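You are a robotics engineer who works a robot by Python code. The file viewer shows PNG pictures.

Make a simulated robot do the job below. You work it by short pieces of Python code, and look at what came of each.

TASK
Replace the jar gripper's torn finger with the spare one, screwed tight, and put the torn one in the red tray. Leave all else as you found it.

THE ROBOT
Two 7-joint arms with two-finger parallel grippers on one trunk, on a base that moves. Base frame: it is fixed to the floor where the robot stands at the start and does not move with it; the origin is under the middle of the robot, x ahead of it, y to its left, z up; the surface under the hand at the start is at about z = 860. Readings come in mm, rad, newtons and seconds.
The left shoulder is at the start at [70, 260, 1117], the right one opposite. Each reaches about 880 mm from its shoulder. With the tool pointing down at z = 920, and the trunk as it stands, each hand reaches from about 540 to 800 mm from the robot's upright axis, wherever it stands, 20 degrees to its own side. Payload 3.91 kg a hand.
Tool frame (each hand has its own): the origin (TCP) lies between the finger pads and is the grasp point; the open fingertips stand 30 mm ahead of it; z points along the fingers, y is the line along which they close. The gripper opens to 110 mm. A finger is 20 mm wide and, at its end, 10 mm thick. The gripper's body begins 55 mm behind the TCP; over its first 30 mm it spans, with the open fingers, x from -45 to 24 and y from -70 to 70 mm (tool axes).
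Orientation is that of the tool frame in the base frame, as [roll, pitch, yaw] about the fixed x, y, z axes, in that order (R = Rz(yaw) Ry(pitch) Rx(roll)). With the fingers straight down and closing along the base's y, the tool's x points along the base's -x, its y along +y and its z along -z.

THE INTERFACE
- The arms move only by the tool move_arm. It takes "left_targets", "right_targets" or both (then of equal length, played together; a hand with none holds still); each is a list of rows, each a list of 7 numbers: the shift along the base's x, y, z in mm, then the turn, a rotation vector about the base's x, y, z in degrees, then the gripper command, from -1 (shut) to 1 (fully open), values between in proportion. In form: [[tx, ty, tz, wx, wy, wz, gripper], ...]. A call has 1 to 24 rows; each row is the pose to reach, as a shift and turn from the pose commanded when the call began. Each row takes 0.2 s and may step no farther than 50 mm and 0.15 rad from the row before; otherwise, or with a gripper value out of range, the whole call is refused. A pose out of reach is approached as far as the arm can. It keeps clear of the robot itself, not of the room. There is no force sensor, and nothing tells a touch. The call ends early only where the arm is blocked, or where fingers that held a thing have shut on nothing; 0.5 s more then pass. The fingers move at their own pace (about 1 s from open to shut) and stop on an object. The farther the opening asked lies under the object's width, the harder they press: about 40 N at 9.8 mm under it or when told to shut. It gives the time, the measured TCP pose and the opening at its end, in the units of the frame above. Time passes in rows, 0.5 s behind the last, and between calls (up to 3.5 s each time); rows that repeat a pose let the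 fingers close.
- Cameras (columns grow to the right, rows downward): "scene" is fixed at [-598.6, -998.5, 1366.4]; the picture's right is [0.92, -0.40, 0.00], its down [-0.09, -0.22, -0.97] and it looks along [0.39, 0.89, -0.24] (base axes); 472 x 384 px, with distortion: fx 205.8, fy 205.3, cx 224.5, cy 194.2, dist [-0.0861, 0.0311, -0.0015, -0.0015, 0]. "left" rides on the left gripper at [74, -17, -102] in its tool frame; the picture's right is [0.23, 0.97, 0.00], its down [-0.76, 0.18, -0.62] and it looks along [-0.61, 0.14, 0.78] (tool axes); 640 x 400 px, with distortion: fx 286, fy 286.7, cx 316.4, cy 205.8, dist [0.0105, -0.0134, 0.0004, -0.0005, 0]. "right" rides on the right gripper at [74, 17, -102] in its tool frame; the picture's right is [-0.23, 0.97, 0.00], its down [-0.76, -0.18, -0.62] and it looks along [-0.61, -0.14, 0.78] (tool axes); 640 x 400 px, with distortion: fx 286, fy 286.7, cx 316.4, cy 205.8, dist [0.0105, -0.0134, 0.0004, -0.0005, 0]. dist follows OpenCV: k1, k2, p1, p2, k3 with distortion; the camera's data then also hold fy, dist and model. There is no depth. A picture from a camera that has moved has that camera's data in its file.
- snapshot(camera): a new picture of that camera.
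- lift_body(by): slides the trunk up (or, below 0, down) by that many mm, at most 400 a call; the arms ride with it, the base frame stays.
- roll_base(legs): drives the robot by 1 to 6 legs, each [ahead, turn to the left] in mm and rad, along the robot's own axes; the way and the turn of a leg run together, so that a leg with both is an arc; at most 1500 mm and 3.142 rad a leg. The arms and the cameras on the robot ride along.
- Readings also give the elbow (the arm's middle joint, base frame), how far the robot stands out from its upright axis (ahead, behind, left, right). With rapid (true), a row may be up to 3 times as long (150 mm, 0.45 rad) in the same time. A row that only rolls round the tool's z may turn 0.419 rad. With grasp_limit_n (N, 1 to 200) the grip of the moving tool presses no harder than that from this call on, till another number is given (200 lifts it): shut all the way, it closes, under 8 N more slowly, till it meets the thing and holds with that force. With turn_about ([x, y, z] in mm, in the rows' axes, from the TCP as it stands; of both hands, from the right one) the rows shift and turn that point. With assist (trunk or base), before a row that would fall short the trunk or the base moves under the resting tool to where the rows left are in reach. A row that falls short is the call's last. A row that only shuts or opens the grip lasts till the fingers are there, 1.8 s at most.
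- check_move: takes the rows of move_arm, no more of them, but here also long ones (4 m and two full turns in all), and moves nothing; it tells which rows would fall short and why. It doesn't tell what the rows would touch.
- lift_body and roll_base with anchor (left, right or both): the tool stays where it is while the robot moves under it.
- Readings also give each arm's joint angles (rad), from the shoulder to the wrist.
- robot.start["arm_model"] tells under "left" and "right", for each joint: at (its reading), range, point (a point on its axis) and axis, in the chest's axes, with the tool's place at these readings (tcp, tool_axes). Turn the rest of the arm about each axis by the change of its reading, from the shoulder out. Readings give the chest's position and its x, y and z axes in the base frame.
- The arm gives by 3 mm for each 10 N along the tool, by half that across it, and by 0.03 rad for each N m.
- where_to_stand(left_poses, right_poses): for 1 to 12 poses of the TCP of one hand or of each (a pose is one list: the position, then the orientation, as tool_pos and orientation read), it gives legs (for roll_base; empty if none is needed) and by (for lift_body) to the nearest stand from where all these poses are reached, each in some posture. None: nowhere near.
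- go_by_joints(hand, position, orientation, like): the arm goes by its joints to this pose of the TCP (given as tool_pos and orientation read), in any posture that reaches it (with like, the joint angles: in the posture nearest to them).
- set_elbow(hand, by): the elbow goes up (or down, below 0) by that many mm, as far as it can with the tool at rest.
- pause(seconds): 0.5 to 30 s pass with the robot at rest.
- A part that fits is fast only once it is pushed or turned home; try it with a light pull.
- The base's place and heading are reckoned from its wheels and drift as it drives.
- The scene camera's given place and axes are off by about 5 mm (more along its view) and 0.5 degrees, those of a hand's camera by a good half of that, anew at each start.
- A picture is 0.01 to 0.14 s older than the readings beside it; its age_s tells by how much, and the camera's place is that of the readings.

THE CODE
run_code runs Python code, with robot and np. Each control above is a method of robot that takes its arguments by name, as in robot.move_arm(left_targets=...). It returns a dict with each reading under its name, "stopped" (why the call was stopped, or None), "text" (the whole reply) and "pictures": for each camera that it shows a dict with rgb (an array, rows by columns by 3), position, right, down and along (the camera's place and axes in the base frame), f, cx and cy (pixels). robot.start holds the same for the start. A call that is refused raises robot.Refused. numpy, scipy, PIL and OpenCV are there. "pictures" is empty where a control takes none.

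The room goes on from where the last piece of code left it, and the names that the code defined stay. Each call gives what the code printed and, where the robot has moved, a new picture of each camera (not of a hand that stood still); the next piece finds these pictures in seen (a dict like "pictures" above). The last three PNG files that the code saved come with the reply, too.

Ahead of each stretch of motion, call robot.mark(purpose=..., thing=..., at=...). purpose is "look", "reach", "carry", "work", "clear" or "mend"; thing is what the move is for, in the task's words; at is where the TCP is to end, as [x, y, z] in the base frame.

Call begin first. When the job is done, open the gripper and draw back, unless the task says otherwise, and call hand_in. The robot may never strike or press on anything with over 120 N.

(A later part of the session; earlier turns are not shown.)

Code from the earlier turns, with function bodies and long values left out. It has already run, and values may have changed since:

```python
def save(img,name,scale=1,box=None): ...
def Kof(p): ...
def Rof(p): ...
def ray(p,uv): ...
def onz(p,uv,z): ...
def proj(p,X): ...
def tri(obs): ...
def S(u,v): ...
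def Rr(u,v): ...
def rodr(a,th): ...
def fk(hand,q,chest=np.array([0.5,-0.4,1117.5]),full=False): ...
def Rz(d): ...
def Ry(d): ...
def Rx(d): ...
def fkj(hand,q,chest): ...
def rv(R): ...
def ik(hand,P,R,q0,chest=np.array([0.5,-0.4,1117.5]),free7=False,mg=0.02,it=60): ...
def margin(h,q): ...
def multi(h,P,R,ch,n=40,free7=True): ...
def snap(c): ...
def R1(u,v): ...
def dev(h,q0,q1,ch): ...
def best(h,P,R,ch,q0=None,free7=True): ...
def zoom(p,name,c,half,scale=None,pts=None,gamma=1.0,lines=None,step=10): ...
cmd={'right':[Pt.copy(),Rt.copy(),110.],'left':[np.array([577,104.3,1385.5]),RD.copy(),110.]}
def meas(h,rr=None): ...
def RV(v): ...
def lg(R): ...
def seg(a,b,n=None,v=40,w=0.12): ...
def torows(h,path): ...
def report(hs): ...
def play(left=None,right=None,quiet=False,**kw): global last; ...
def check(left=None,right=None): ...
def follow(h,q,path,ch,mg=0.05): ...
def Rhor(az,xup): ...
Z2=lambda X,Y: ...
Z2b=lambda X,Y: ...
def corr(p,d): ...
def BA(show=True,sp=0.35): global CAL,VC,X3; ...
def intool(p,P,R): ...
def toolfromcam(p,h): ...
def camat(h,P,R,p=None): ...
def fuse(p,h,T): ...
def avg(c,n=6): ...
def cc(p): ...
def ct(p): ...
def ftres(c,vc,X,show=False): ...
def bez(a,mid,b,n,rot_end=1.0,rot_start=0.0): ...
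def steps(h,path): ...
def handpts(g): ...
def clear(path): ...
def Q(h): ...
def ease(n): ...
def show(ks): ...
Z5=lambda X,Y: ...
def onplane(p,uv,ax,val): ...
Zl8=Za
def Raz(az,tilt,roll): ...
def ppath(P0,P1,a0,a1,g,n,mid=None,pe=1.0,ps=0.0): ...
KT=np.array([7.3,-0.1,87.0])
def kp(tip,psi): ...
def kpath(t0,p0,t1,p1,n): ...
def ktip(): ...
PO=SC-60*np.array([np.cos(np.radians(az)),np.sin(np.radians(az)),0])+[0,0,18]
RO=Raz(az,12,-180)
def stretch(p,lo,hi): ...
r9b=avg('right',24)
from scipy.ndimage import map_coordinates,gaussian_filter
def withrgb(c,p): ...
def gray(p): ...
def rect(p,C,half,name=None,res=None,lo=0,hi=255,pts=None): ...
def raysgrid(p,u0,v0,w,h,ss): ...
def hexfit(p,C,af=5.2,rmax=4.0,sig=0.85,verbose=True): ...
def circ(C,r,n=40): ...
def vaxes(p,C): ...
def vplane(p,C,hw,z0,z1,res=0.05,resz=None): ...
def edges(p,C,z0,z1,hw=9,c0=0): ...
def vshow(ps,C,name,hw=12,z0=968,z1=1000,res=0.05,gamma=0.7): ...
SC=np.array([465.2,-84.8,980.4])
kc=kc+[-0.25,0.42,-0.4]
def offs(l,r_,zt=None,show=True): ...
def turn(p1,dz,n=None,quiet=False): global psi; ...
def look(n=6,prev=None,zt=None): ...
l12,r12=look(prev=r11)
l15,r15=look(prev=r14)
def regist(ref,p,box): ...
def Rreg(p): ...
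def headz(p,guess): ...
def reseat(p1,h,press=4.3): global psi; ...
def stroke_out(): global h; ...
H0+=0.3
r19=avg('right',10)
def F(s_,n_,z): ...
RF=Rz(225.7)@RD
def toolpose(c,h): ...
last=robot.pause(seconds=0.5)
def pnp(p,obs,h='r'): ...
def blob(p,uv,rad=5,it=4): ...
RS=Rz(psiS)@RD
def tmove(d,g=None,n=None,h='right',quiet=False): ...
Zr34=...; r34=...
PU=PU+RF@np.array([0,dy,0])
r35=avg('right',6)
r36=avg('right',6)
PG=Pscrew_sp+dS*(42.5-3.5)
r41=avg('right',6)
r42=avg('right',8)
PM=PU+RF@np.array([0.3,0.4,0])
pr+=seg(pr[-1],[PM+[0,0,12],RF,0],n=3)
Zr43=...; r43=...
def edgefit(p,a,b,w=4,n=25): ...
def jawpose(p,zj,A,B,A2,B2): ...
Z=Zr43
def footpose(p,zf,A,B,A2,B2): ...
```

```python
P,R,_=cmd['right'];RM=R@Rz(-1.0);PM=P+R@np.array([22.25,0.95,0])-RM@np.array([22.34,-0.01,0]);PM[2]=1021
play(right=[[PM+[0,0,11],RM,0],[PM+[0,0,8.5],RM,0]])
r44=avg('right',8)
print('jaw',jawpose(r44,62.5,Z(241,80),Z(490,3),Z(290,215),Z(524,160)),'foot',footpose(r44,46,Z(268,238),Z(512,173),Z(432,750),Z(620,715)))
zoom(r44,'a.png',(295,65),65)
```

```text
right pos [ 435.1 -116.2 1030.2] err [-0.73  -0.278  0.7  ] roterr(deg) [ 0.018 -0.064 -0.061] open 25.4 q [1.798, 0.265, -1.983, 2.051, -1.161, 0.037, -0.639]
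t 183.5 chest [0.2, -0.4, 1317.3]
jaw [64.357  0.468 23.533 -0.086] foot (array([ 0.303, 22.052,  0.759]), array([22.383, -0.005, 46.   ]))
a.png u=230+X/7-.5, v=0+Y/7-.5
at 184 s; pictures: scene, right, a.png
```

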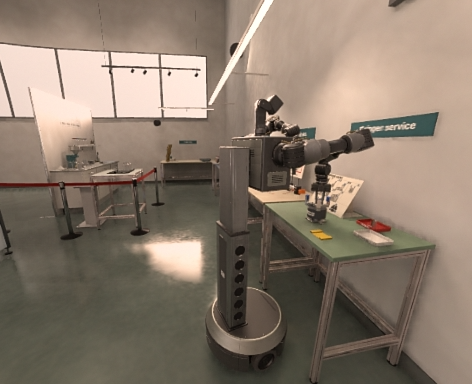

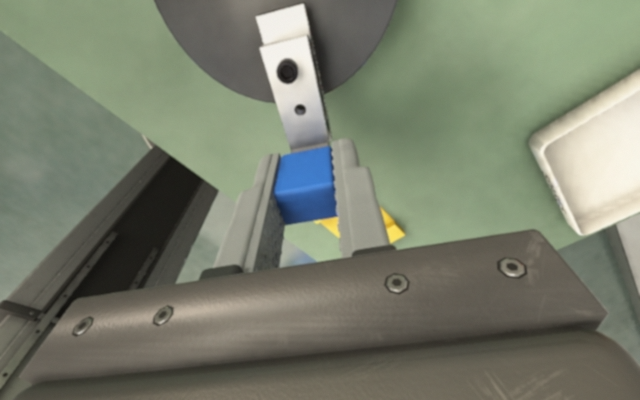

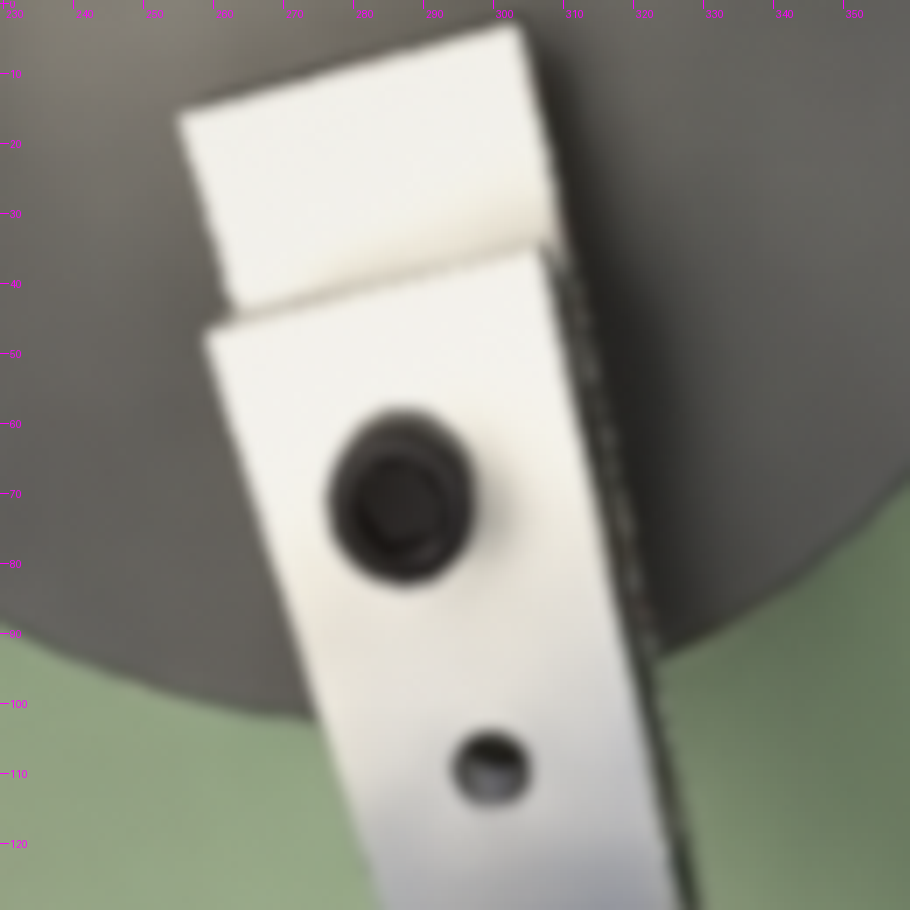

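```python
play(right=[[PM+[0,0,z],RM,0] for z in (7,5.5,4)])
r45=avg('right',8)
print('jaw',jawpose(r45,58,Z(234,85),Z(487,6),Z(282,220),Z(522,160)),'foot',footpose(r45,46,Z(268,238),Z(512,173),Z(432,750),Z(620,715)),r45['T'][0])
zoom(r45,'a.png',(295,65),65)
```

```text
right pos [ 436.5 -116.8 1024. ] err [ 0.67  -0.878 -1.   ] roterr(deg) [ 0.104  0.027 -0.061] open 25.4 q [1.799, 0.26, -2.005, 2.046, -1.138, 0.03, -0.642]
t 184.6 chest [0.1, -0.4, 1317.4]
jaw [64.197  0.19  23.675  0.509] foot (array([ 0.346, 22.001,  0.868]), array([22.23 ,  0.004, 46.   ])) [ 436.521 -116.366 1024.176]
a.png u=230+X/7-.5, v=0+Y/7-.5
at 185 s; pictures: scene, right, a.png
```

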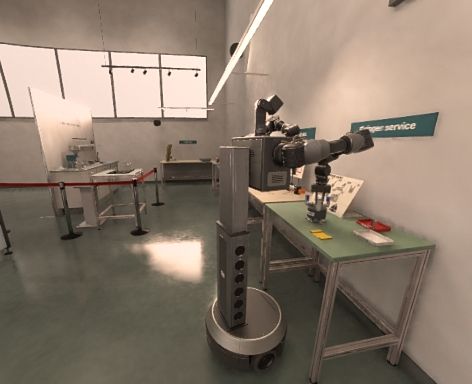

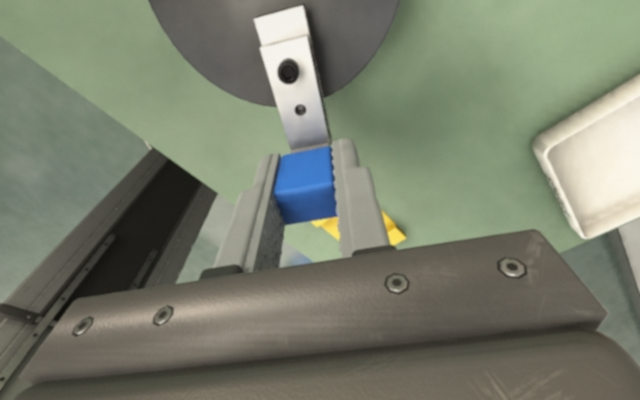

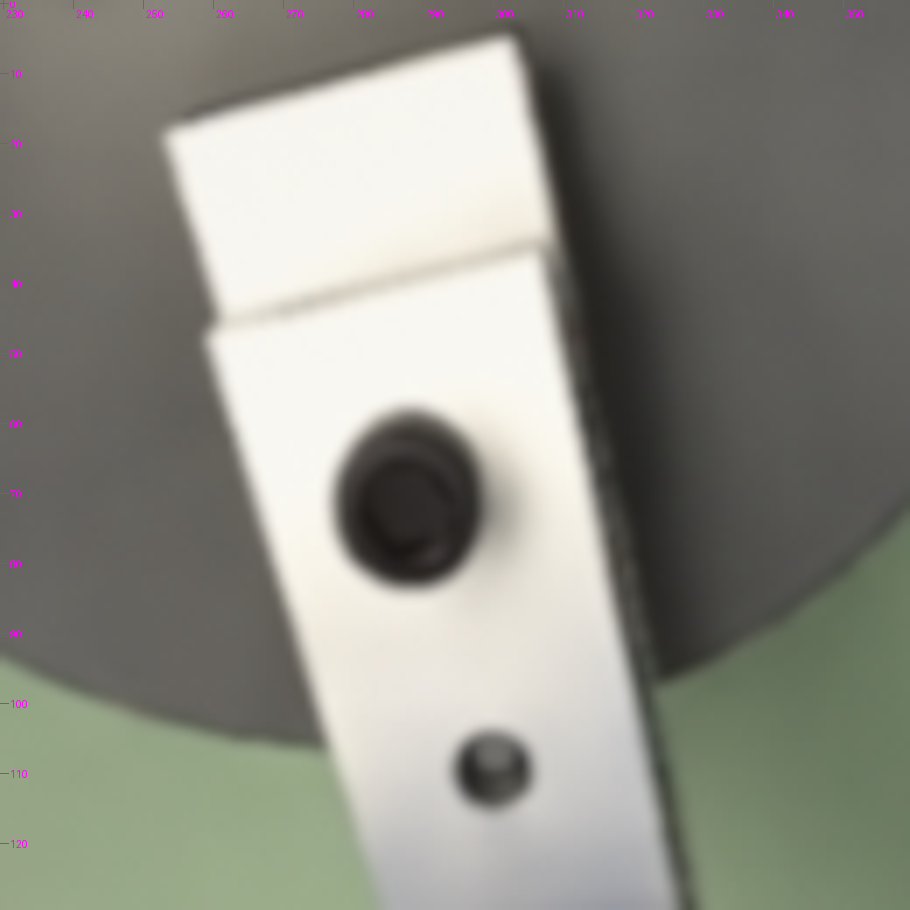

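```python
PM=PM+RM@np.array([-0.1,-0.2,0])
play(right=[[PM+[0,0,z],RM,0] for z in (2,0.3,-1.5)])
r46=avg('right',8);l46=avg('left',8)
print('jaw',jawpose(r46,54,Z(226,94),Z(485,12),Z(272,225),Z(520,160)),'foot',footpose(r46,46,Z(268,238),Z(512,173),Z(432,750),Z(620,715)),r46['T'][0])
zoom(r46,'a.png',(295,65),65);zoom(r34,'b.png',(295,65),65);zoom(l46,'c.png',(245,205),40)
```

```text
right pos [ 434.5 -116.1 1019.6] err [-1.116 -0.242  0.1  ] roterr(deg) [ 0.231 -0.423 -0.062] open 25.4 q [1.789, 0.26, -2.009, 2.047, -1.136, 0.014, -0.641]
t 185.6 chest [-0.1, -0.3, 1317.5]
jaw [64.642  0.364 23.661 -0.477] foot (array([ 0.35 , 21.989,  0.843]), array([22.202,  0.008, 46.   ])) [ 435.023 -116.354 1019.995]
a.png u=230+X/7-.5, v=0+Y/7-.5
b.png u=230+X/7-.5, v=0+Y/7-.5
c.png u=205+X/12-.5, v=165+Y/12-.5
at 186 s; pictures: scene, right, a.png, b.png, c.png
```

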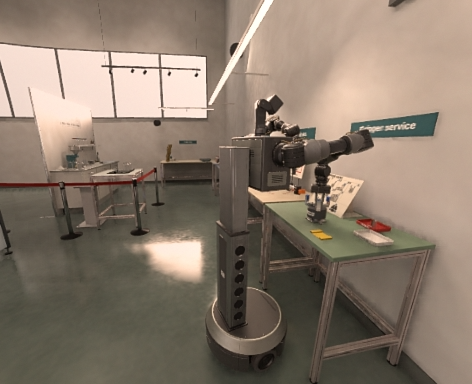

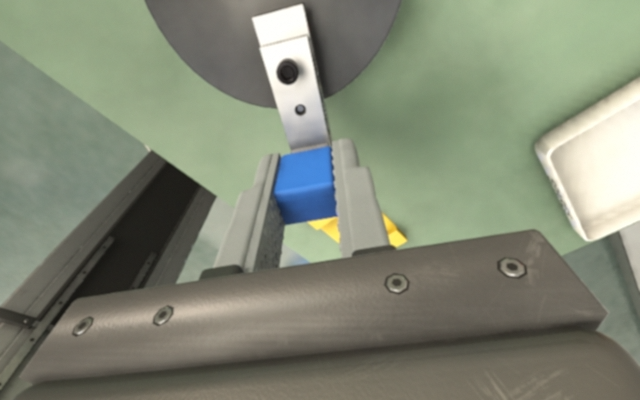

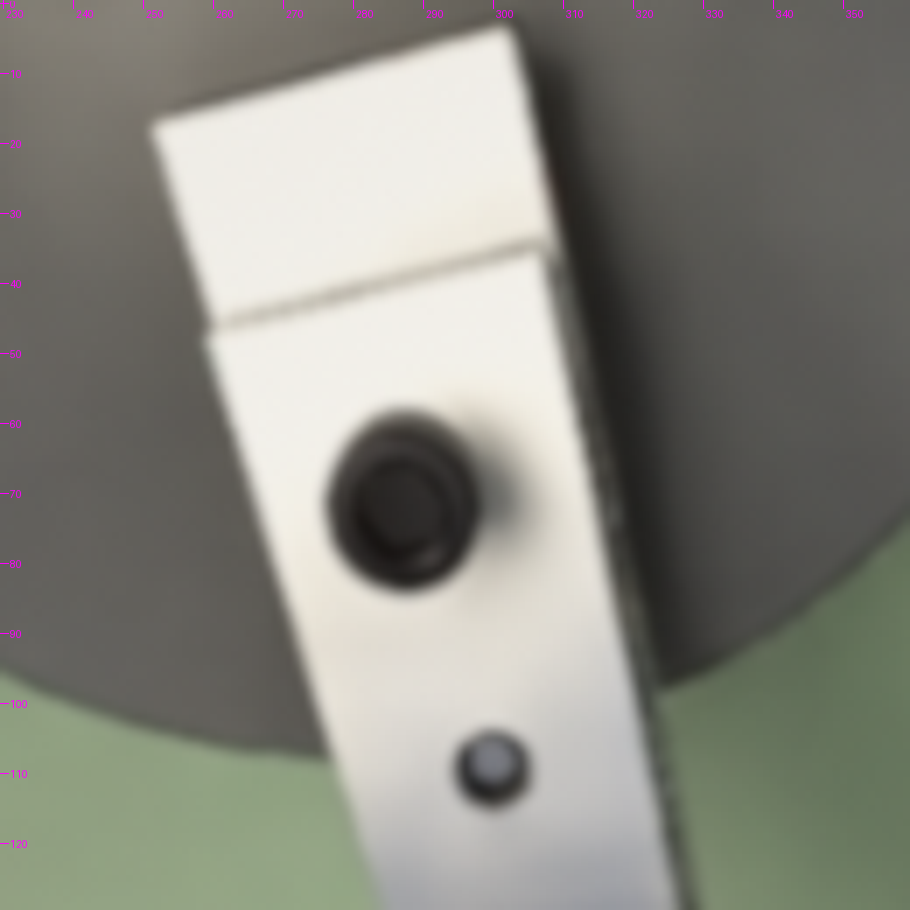

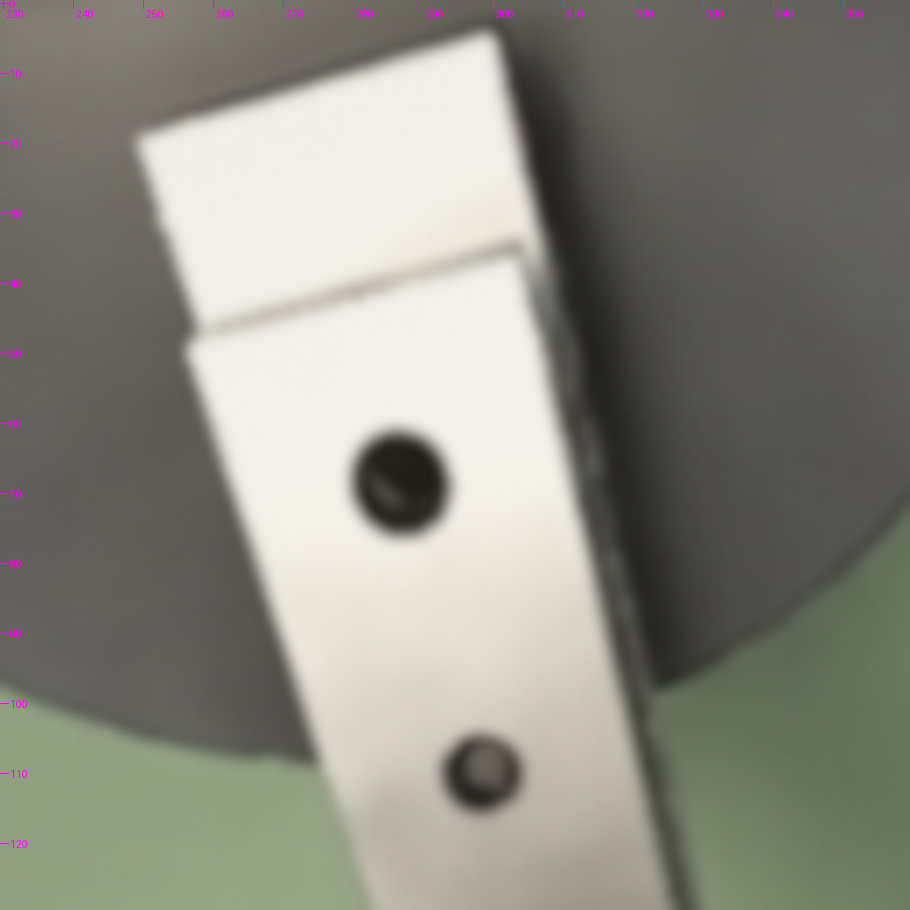

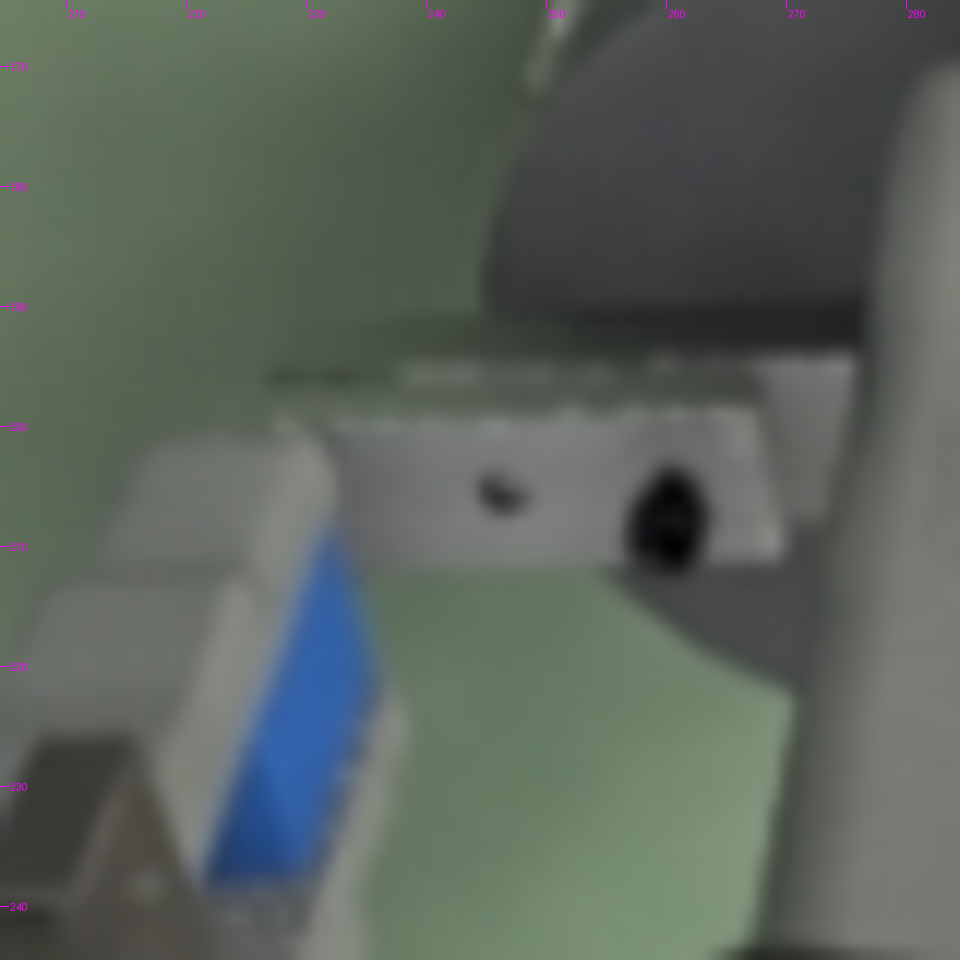

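```python
P0_=PM+[0,0,-0.7]
robot.mark(purpose="clear",thing="spare finger",at=(PM+[0,0,48]).tolist())
play(right=[[P0_,RM,0],[P0_,RM,42]]+seg([P0_,RM,42],[PM+[0,0,48],RM,42],n=3))
r47=avg('right',8);zoom(r47,'c.png',(305,90),70)
pr=bez(cmd['right'],[(465,-135,1100),(525,-185,1060)],[PO,RO,30],18,rot_end=0.92)
pl=[cmd['left']]*11+bez(cmd['left'],[(460,-75,1200)],kp(kc+[0,0,22],325),12);print(steps('right',pr),steps('left',pl),[p[0].round() for p in pr])
if 'every row' in check(pl,pr):
    robot.mark(purpose="carry",thing="hex key to the spare finger's screw",at=pl[-1][0].tolist())
    play(pl,pr);psi=325
    r48=avg('right',24);l48=avg('left',10);print(regist(r9b,r48,(345,60,440,130)),headz(r48,5)-H0)
    vshow([Rreg(r19),Rreg(r48)],SC,'a.png',hw=13,z0=966,z1=1006,res=0.04);zoom(l48,'b.png',(316,100),40)
```

```text
right pos [ 436.2 -115.5 1069.9] err [0.584 0.358 0.9  ] roterr(deg) [-0.185 -0.03  -0.004] open 42.2 q [1.885, 0.274, -1.948, 2.079, -1.178, 0.127, -0.614]
t 187.3 chest [-0.0, -0.2, 1317.3]
c.png u=235+X/7-.5, v=20+Y/7-.5
(np.float64(10.0), np.float64(0.124)) (np.float64(25.1), np.float64(0.042)) [array([ 439., -118., 1073.]), array([ 444., -122., 1076.]), array([ 449., -125., 1078.]), array([ 455., -129., 1079.]), array([ 462., -134., 1080.]), array([ 468., -139., 1079.]), array([ 475., -143., 1077.]), array([ 482., -148., 1073.]), array([ 488., -152., 1068.]), array([ 493., -155., 1062.]), array([ 497., -156., 1056.]), array([ 501., -157., 1048.]), array([ 503., -157., 1040.]), array([ 503., -155., 1031.]), array([ 503., -152., 1022.]), array([ 501., -147., 1013.]), array([ 499., -142., 1005.]), array([ 495., -137.,  998.])]
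every row is in reach
left pos [ 470.8  -89.1 1089.6] err [ 0.227 -0.151 -0.543] roterr(deg) [-0.197  0.278  0.016] open 4.3 q [1.908, -0.255, -1.932, 1.443, -1.161, 0.382, 2.679]
right pos [ 494.6 -137.7  998.1] err [-0.8   -0.738  0.6  ] roterr(deg) [-0.115  0.162 -0.181] open 30.1 q [1.326, 0.574, -1.972, 1.265, -0.344, 1.246, -2.463]
t 192.5 chest [-0.5, -0.7, 1317.7]
[1.145 0.03 ] 4.618000000000052
b.png u=276+X/12-.5, v=60+Y/12-.5
at 193 s; pictures: scene, right, left, c.png, a.png, b.png
```

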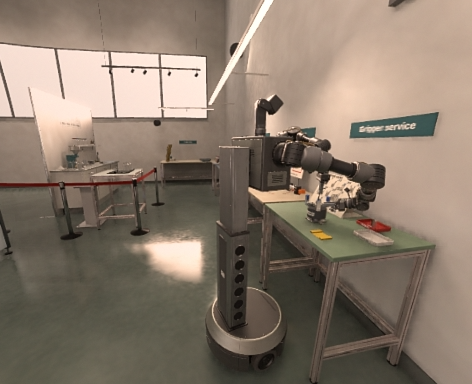

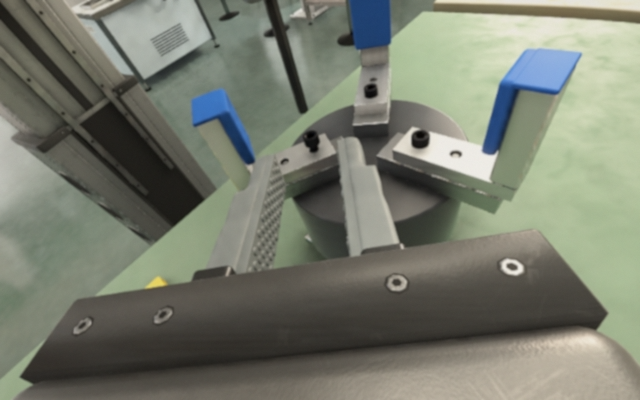

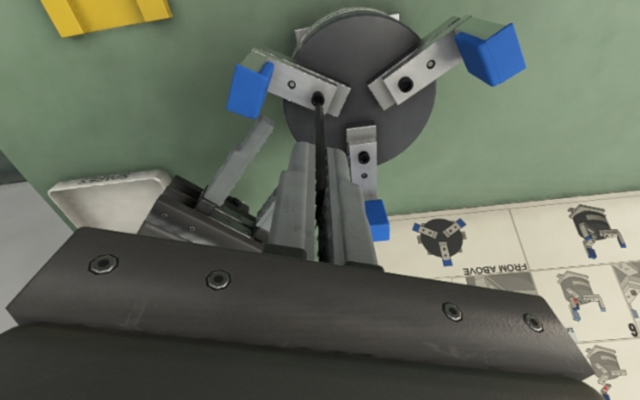

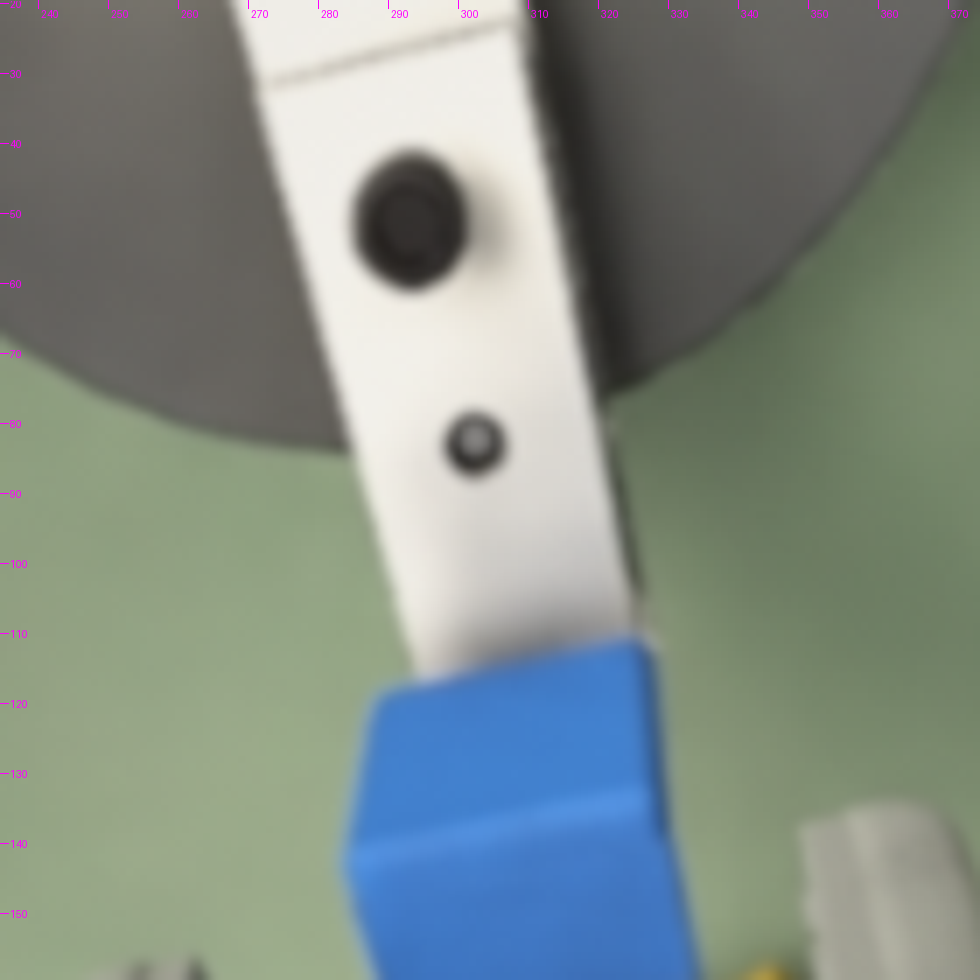

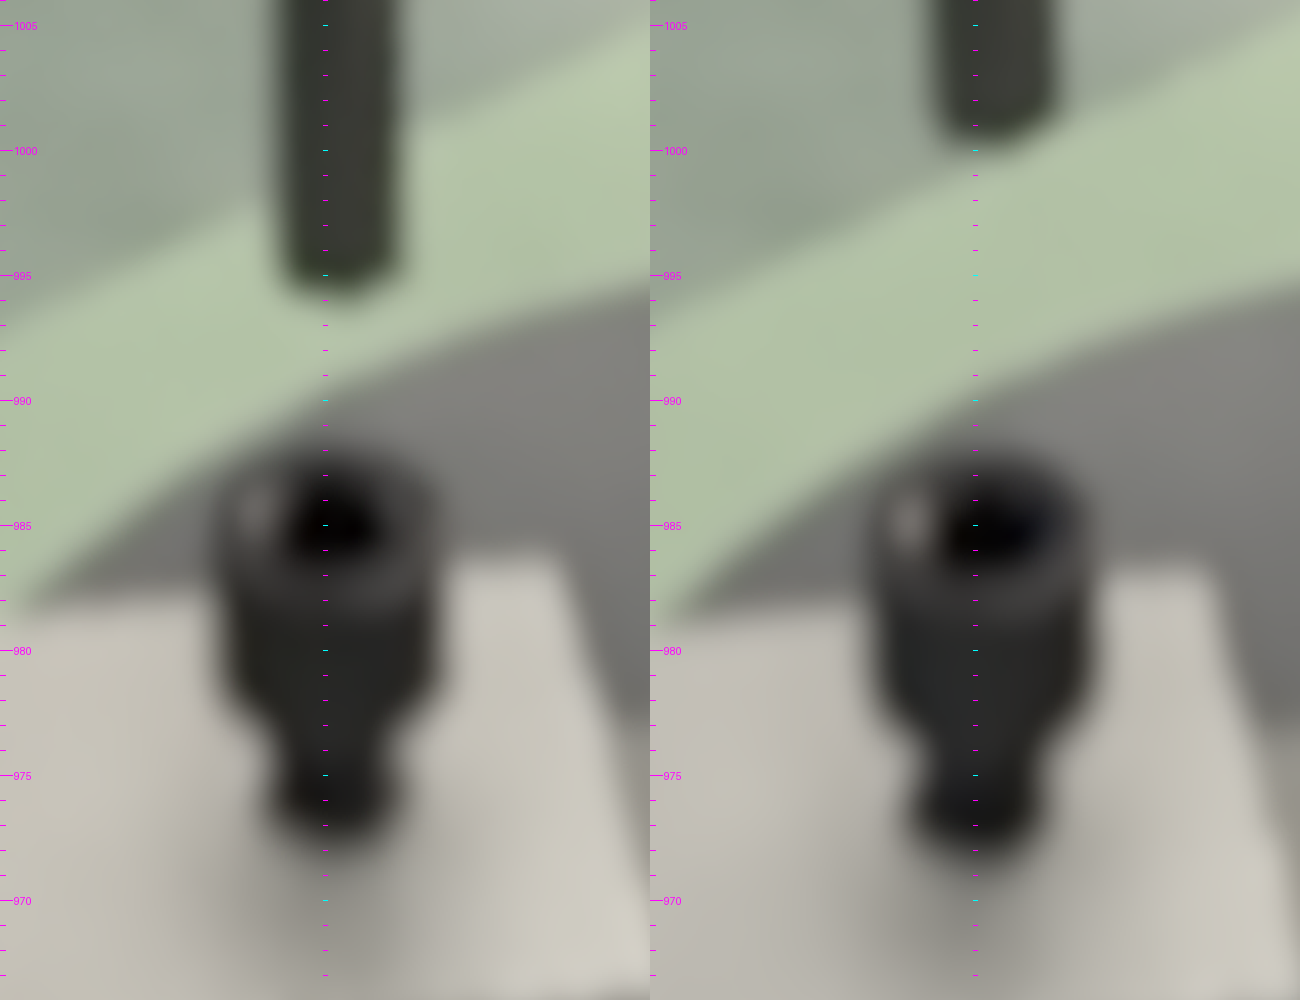

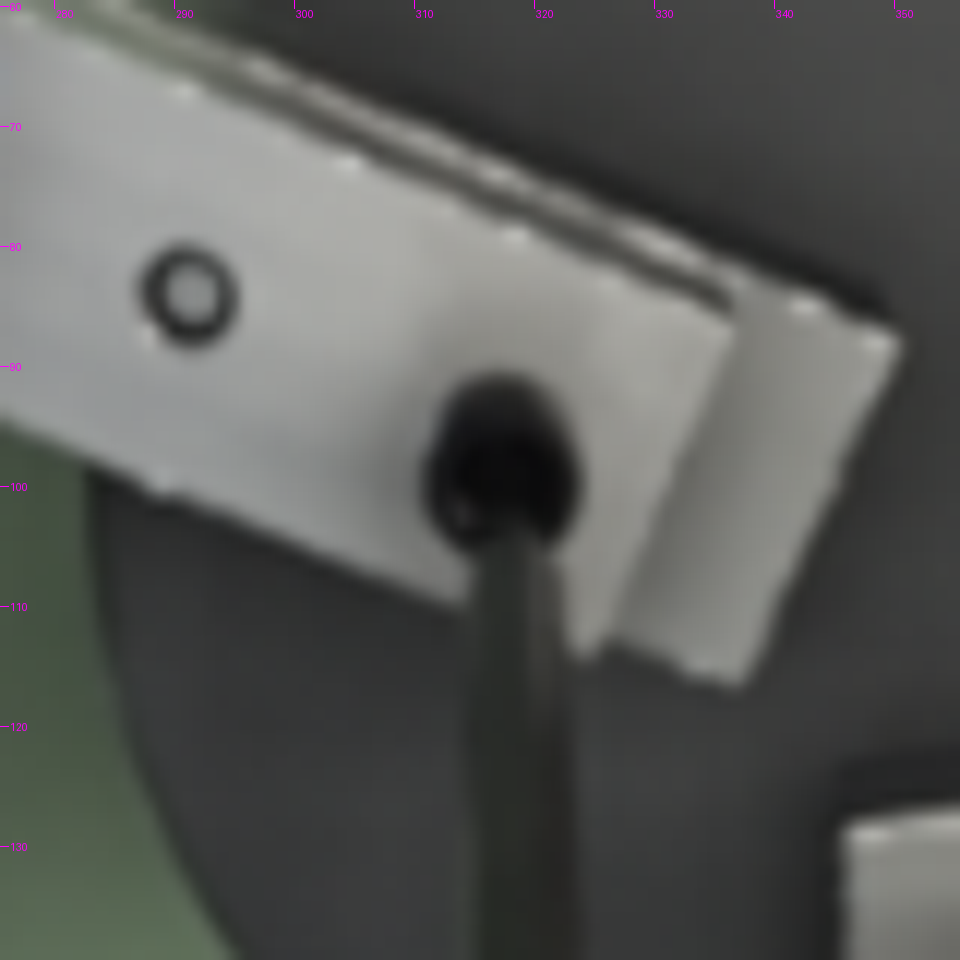

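```python
for p in (r19,r48): print(hexfit(Rreg(p),SC+[0,0,4.9],rmax=3.7),hexfit(Rreg(p),SC+[0,0,4.9],rmax=4.1,verbose=False))
Zl48=lambda X,Y:(276+X/12-.5,60+Y/12-.5)
Rq=Rreg(r48);Lq=cc(l48);dR,lR=vaxes(Rq,SC)
kR=edges(Rq,SC,1005,1012);hR=edges(Rq,SC,979,981);kL=edges(Lq,SC,1003,1008);hL=edges(Lq,SC,981,986);print(kR,hR,kL,hL,vaxes(Lq,SC))
hp=proj(Rq,[SC[0],SC[1],984.9]+lR*hR[0])[0];kp_=proj(Rq,[SC[0],SC[1],1001.5]+lR*kR[0])[0]
Hh=tri([(Rq,hp),(Lq,Zl48(502,492))]);Kk=tri([(Rq,kp_),(Lq,Zl8(494,290))]);print(Hh,Kk,Kk[0]-Hh[0])
Za=zoom(stretch(r48,0,70),'a.png',(311,137),14,step=5);Za=zoom(stretch(r19,0,70),'b.png',(310,137),14,step=5);Za=zoom(stretch(r46,10,70),'c.png',(288,72),16,step=5)
```

```text
[(1147, 0), (1152, 5), (1191, 10), (1210, 15), (1250, 20), (1280, 25), (1301, 30), (1284, 35), (1249, 40), (1216, 45), (1182, 50), (1166, 55)]
(np.float64(0.1), (1147, 0, array([466.18, -84.26,   5.3 ]))) (np.float64(2.4), (1931, 0, array([466.32, -83.78,   6.05])))
[(1734, 0), (1630, 5), (1547, 10), (1555, 15), (1619, 20), (1753, 25), (1837, 30), (1923, 35), (1980, 40), (1995, 45), (1953, 50), (1854, 55)]
(np.float64(12.7), (1547, 10, array([466.42, -83.76,   6.19]))) (np.float64(12.5), (2655, 10, array([466.44, -83.85,   5.99])))
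(np.float64(0.67), np.float64(5.76)) (np.float64(0.29), np.float64(10.01)) (np.float64(0.24), np.float64(5.37)) (np.float64(1.07), np.float64(9.8)) (array([ 0.936, -0.352,  0.   ]), array([-0.352, -0.936,  0.   ]))
(array([465.796, -85.796, 985.617]), [array([-0.67,  0.35]), array([0.58, 0.29])]) (array([ 465.404,  -84.865, 1001.492]), [array([-0.88,  0.47]), array([0.76, 0.39])]) [-0.392  0.931 15.875]
a.png u=297+X/35-.5, v=123+Y/35-.5
b.png u=296+X/35-.5, v=123+Y/35-.5
c.png u=272+X/31-.5, v=56+Y/31-.5
at 193 s; pictures: a.png, b.png, c.png
```

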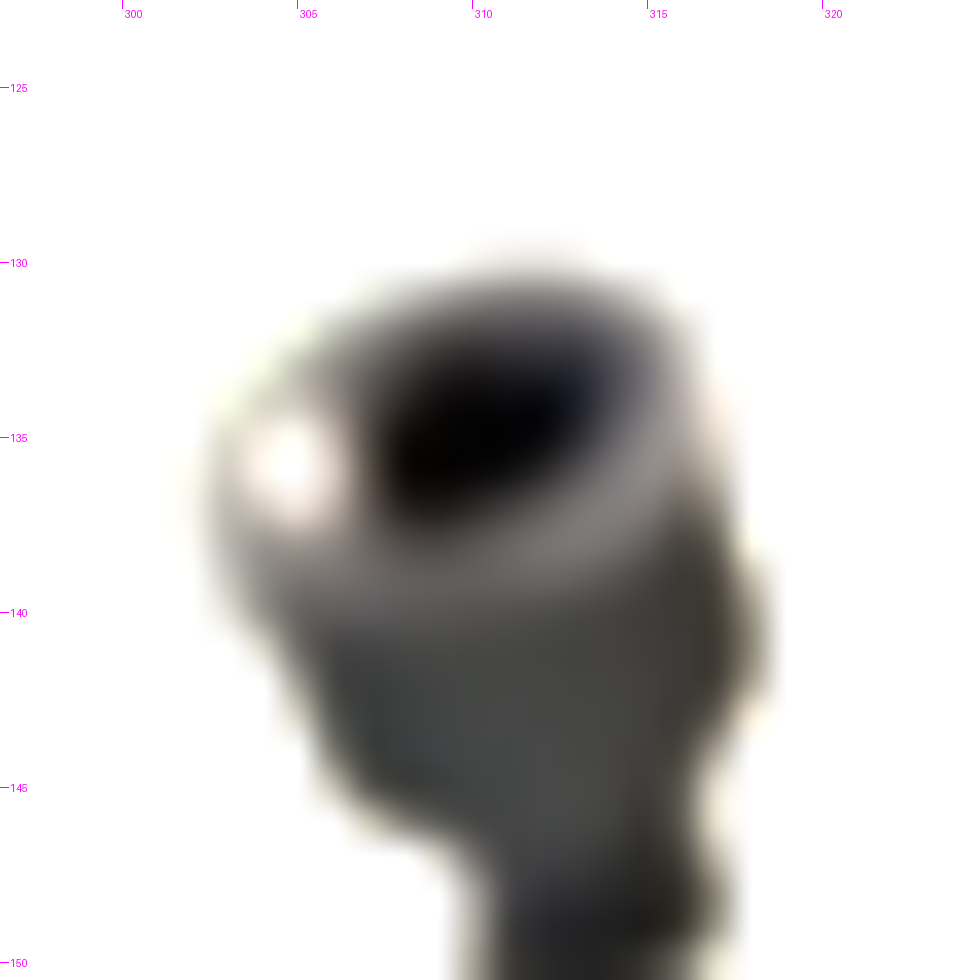

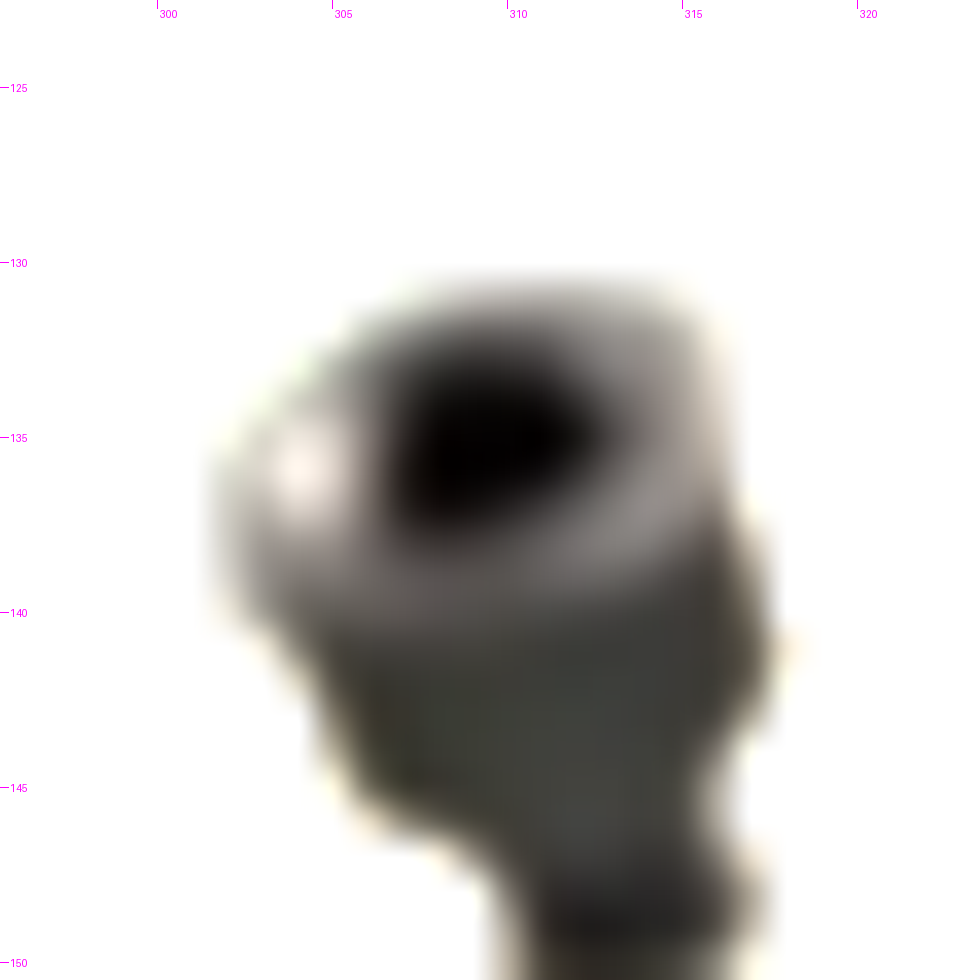

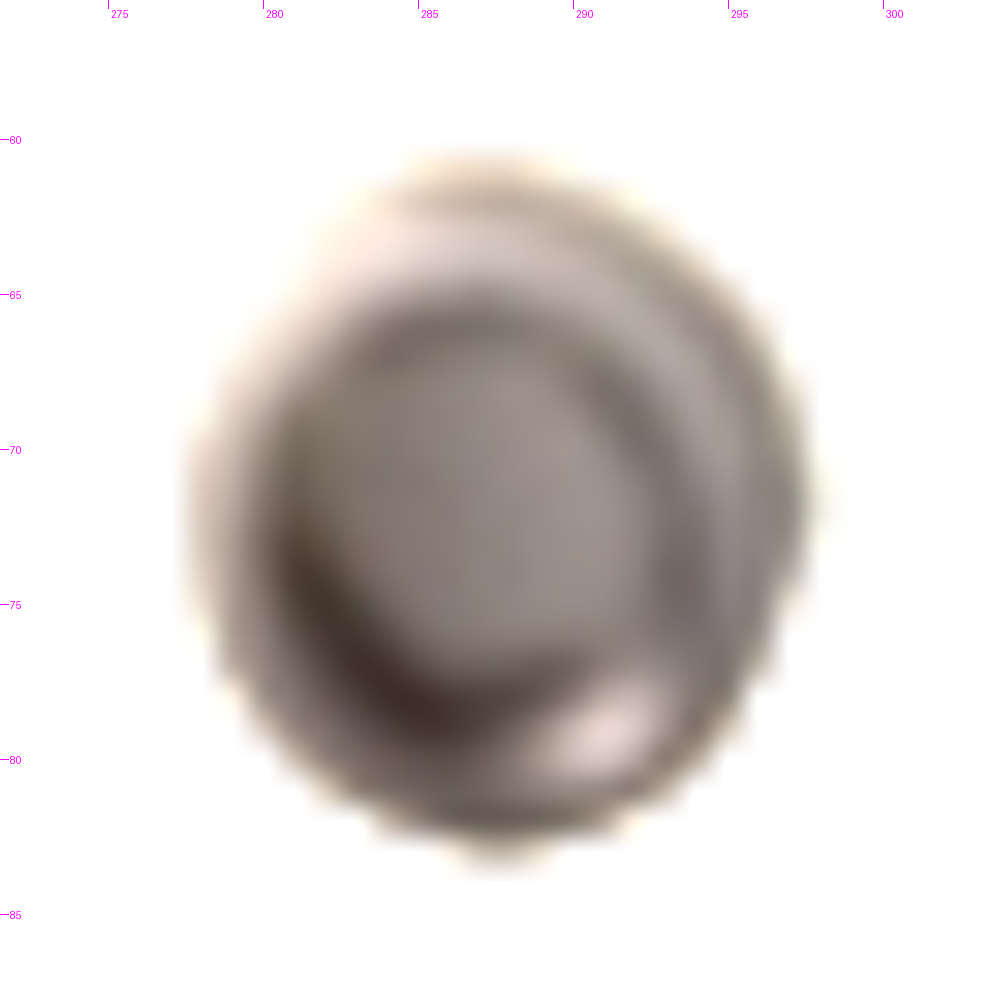

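```python
kc0=kc.copy();kc=kc0+[0.25,-0.65,0];h=4.9
play(left=kpath(ktip(),psi,kc+[0,0,h+2.5],328,4));psi=328
def offs2(l,r_,hh):
    Rq=Rreg(r_);Lq=cc(l);z=SC[2]+hh
    kR=edges(Rq,SC,z+16,z+24);hR=edges(Rq,SC,z-6,z-4);kL=edges(Lq,SC,z+18,z+23);hL=edges(Lq,SC,z-5,z-1)
    print('R key-head %.2f (head %.2f)  L key-head %.2f'%(kR[0]-hR[0],hR[0],kL[0]-hL[0]),vaxes(Lq,SC)[1],'fused tip',(l['T'][0]+l['T'][1]@KT).round(1),'cmd',ktip().round(1),'h',round(headz(r_,hh)-H0,2))
r49=avg('right',8);l49=avg('left',8);offs2(l49,r49,h)
vshow([Rreg(r49)],SC,'a.png',hw=13,z0=966,z1=1006,res=0.04);zoom(l49,'b.png',(318,106),16,gamma=0.6,step=5);zoom(l12,'c.png',(318,106),16,gamma=0.6,step=5)
```

```text
left pos [ 472.   -89.3 1075. ] err [ 0.971 -0.023 -0.543] roterr(deg) [-0.193  0.188 -0.062] open 4.3 q [1.873, -0.26, -1.939, 1.433, -1.161, 0.349, 2.723]
t 193.7 chest [-0.3, -0.6, 1317.7]
R key-head 0.23 (head 0.23)  L key-head 3.06 [-0.297 -0.955  0.   ] fused tip [465.6 -85.6 987.8] cmd [464.8 -85.5 988.5] h 4.8
b.png u=302+X/31-.5, v=90+Y/31-.5
c.png u=302+X/31-.5, v=90+Y/31-.5
at 194 s; pictures: scene, left, a.png, b.png, c.png
```

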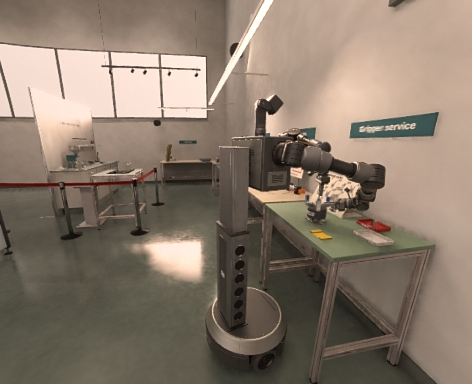

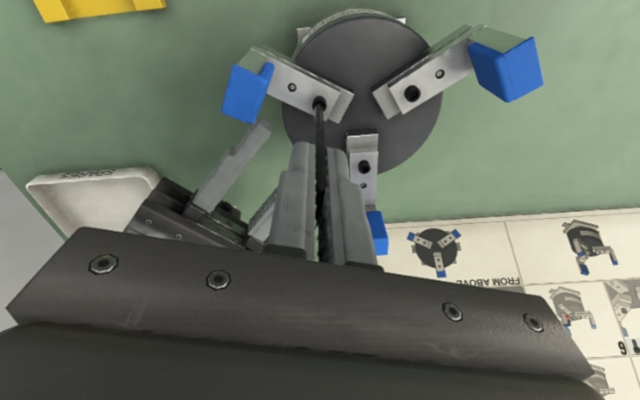

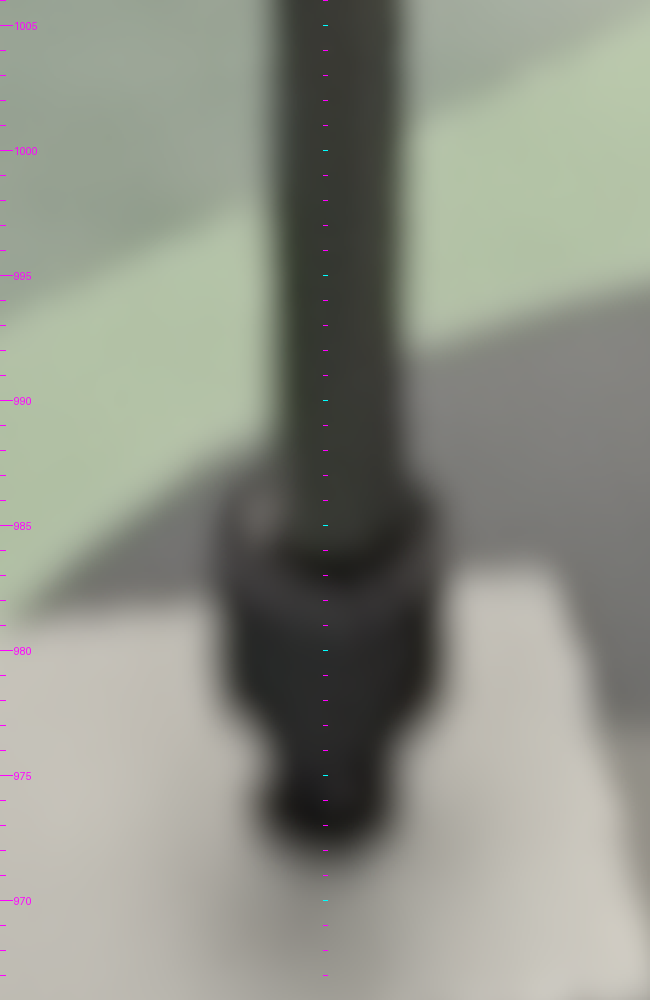

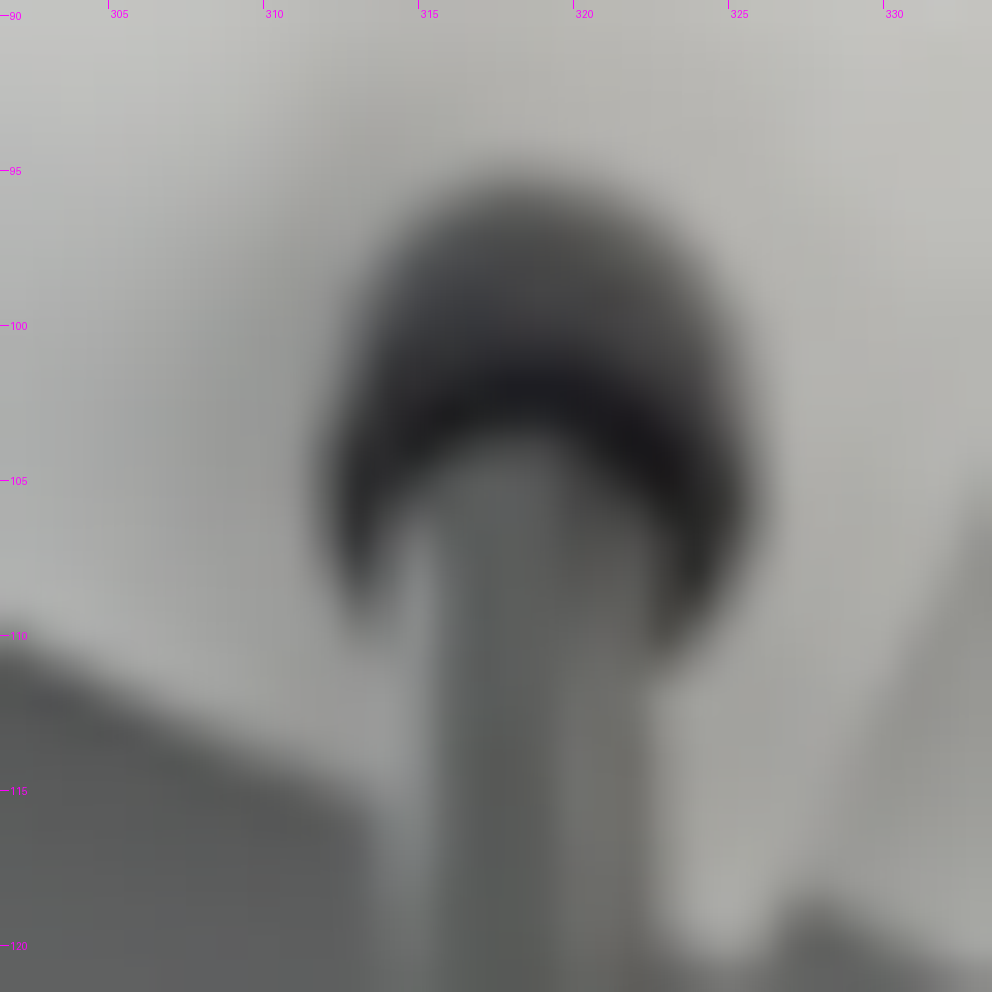

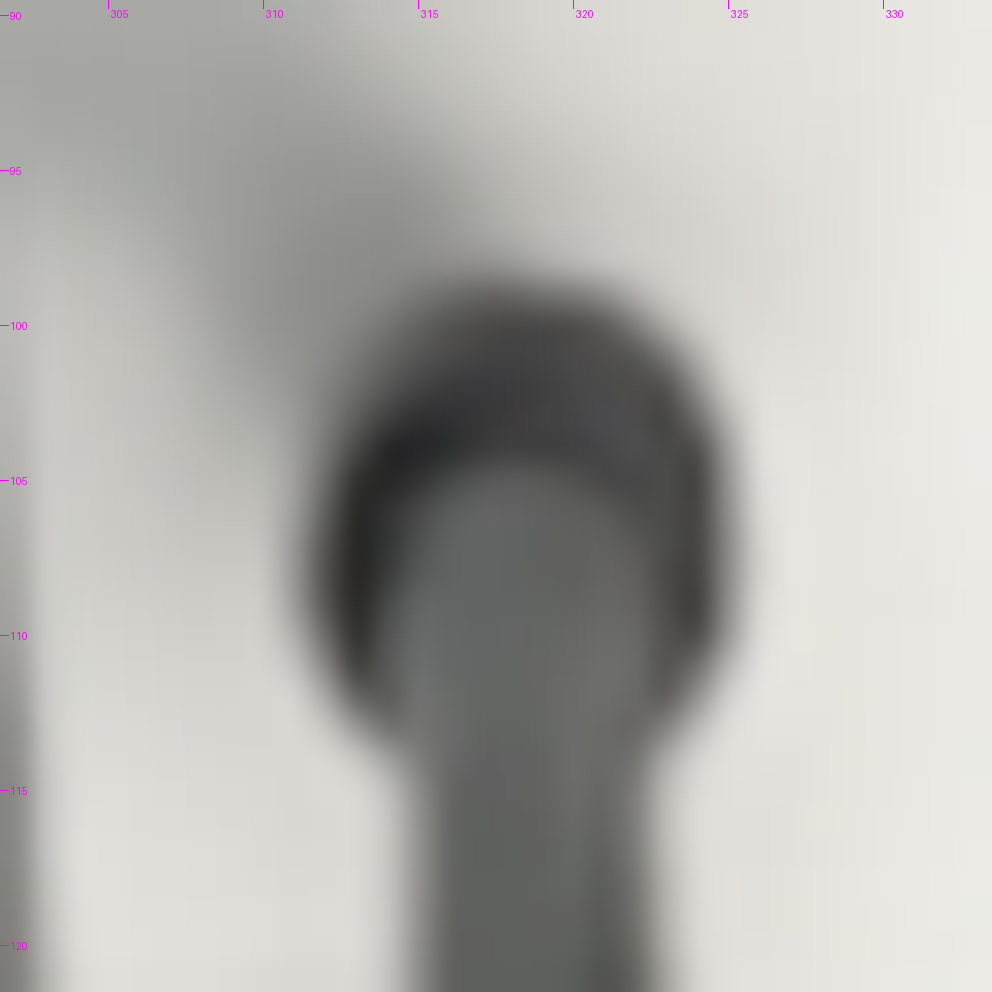

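```python
print(regist(r48,r49,(185,80,250,130)),regist(r48,r49,(345,60,440,130)))
kc=kc+[-0.75,0.5,0]
robot.mark(purpose="work",thing="spare finger's screw",at=kp(kc+[0,0,h-3],328)[0].tolist())
play(left=[kp(kc+[0,0,h+z],328) for z in (2.5,1.5,0,-1.5,-3)])
r50=avg('right',8);l50=avg('left',8);offs2(l50,r50,h)
vshow([Rreg(r49),Rreg(r50)],SC,'a.png',hw=13,z0=966,z1=1046,res=0.08);zoom(l50,'b.png',(318,106),16,gamma=0.6,step=5);zoom(l15,'c.png',(318,106),16,gamma=0.6,step=5)
```

```text
[-0.023 -0.227] [ 0.106 -0.047]
left pos [ 470.8  -88.8 1073. ] err [ 0.521 -0.023  2.957] roterr(deg) [-0.253  0.091 -0.062] open 4.3 q [1.868, -0.26, -1.941, 1.433, -1.161, 0.344, 2.724]
t 194.9 chest [-0.5, 0.2, 1317.5]
R key-head 0.01 (head 0.32)  L key-head 2.48 [-0.298 -0.954  0.   ] fused tip [464.9 -85.5 985.7] cmd [464. -85. 983.] h 4.62
b.png u=302+X/31-.5, v=90+Y/31-.5
c.png u=302+X/31-.5, v=90+Y/31-.5
at 195 s; pictures: scene, a.png, b.png, c.png
```

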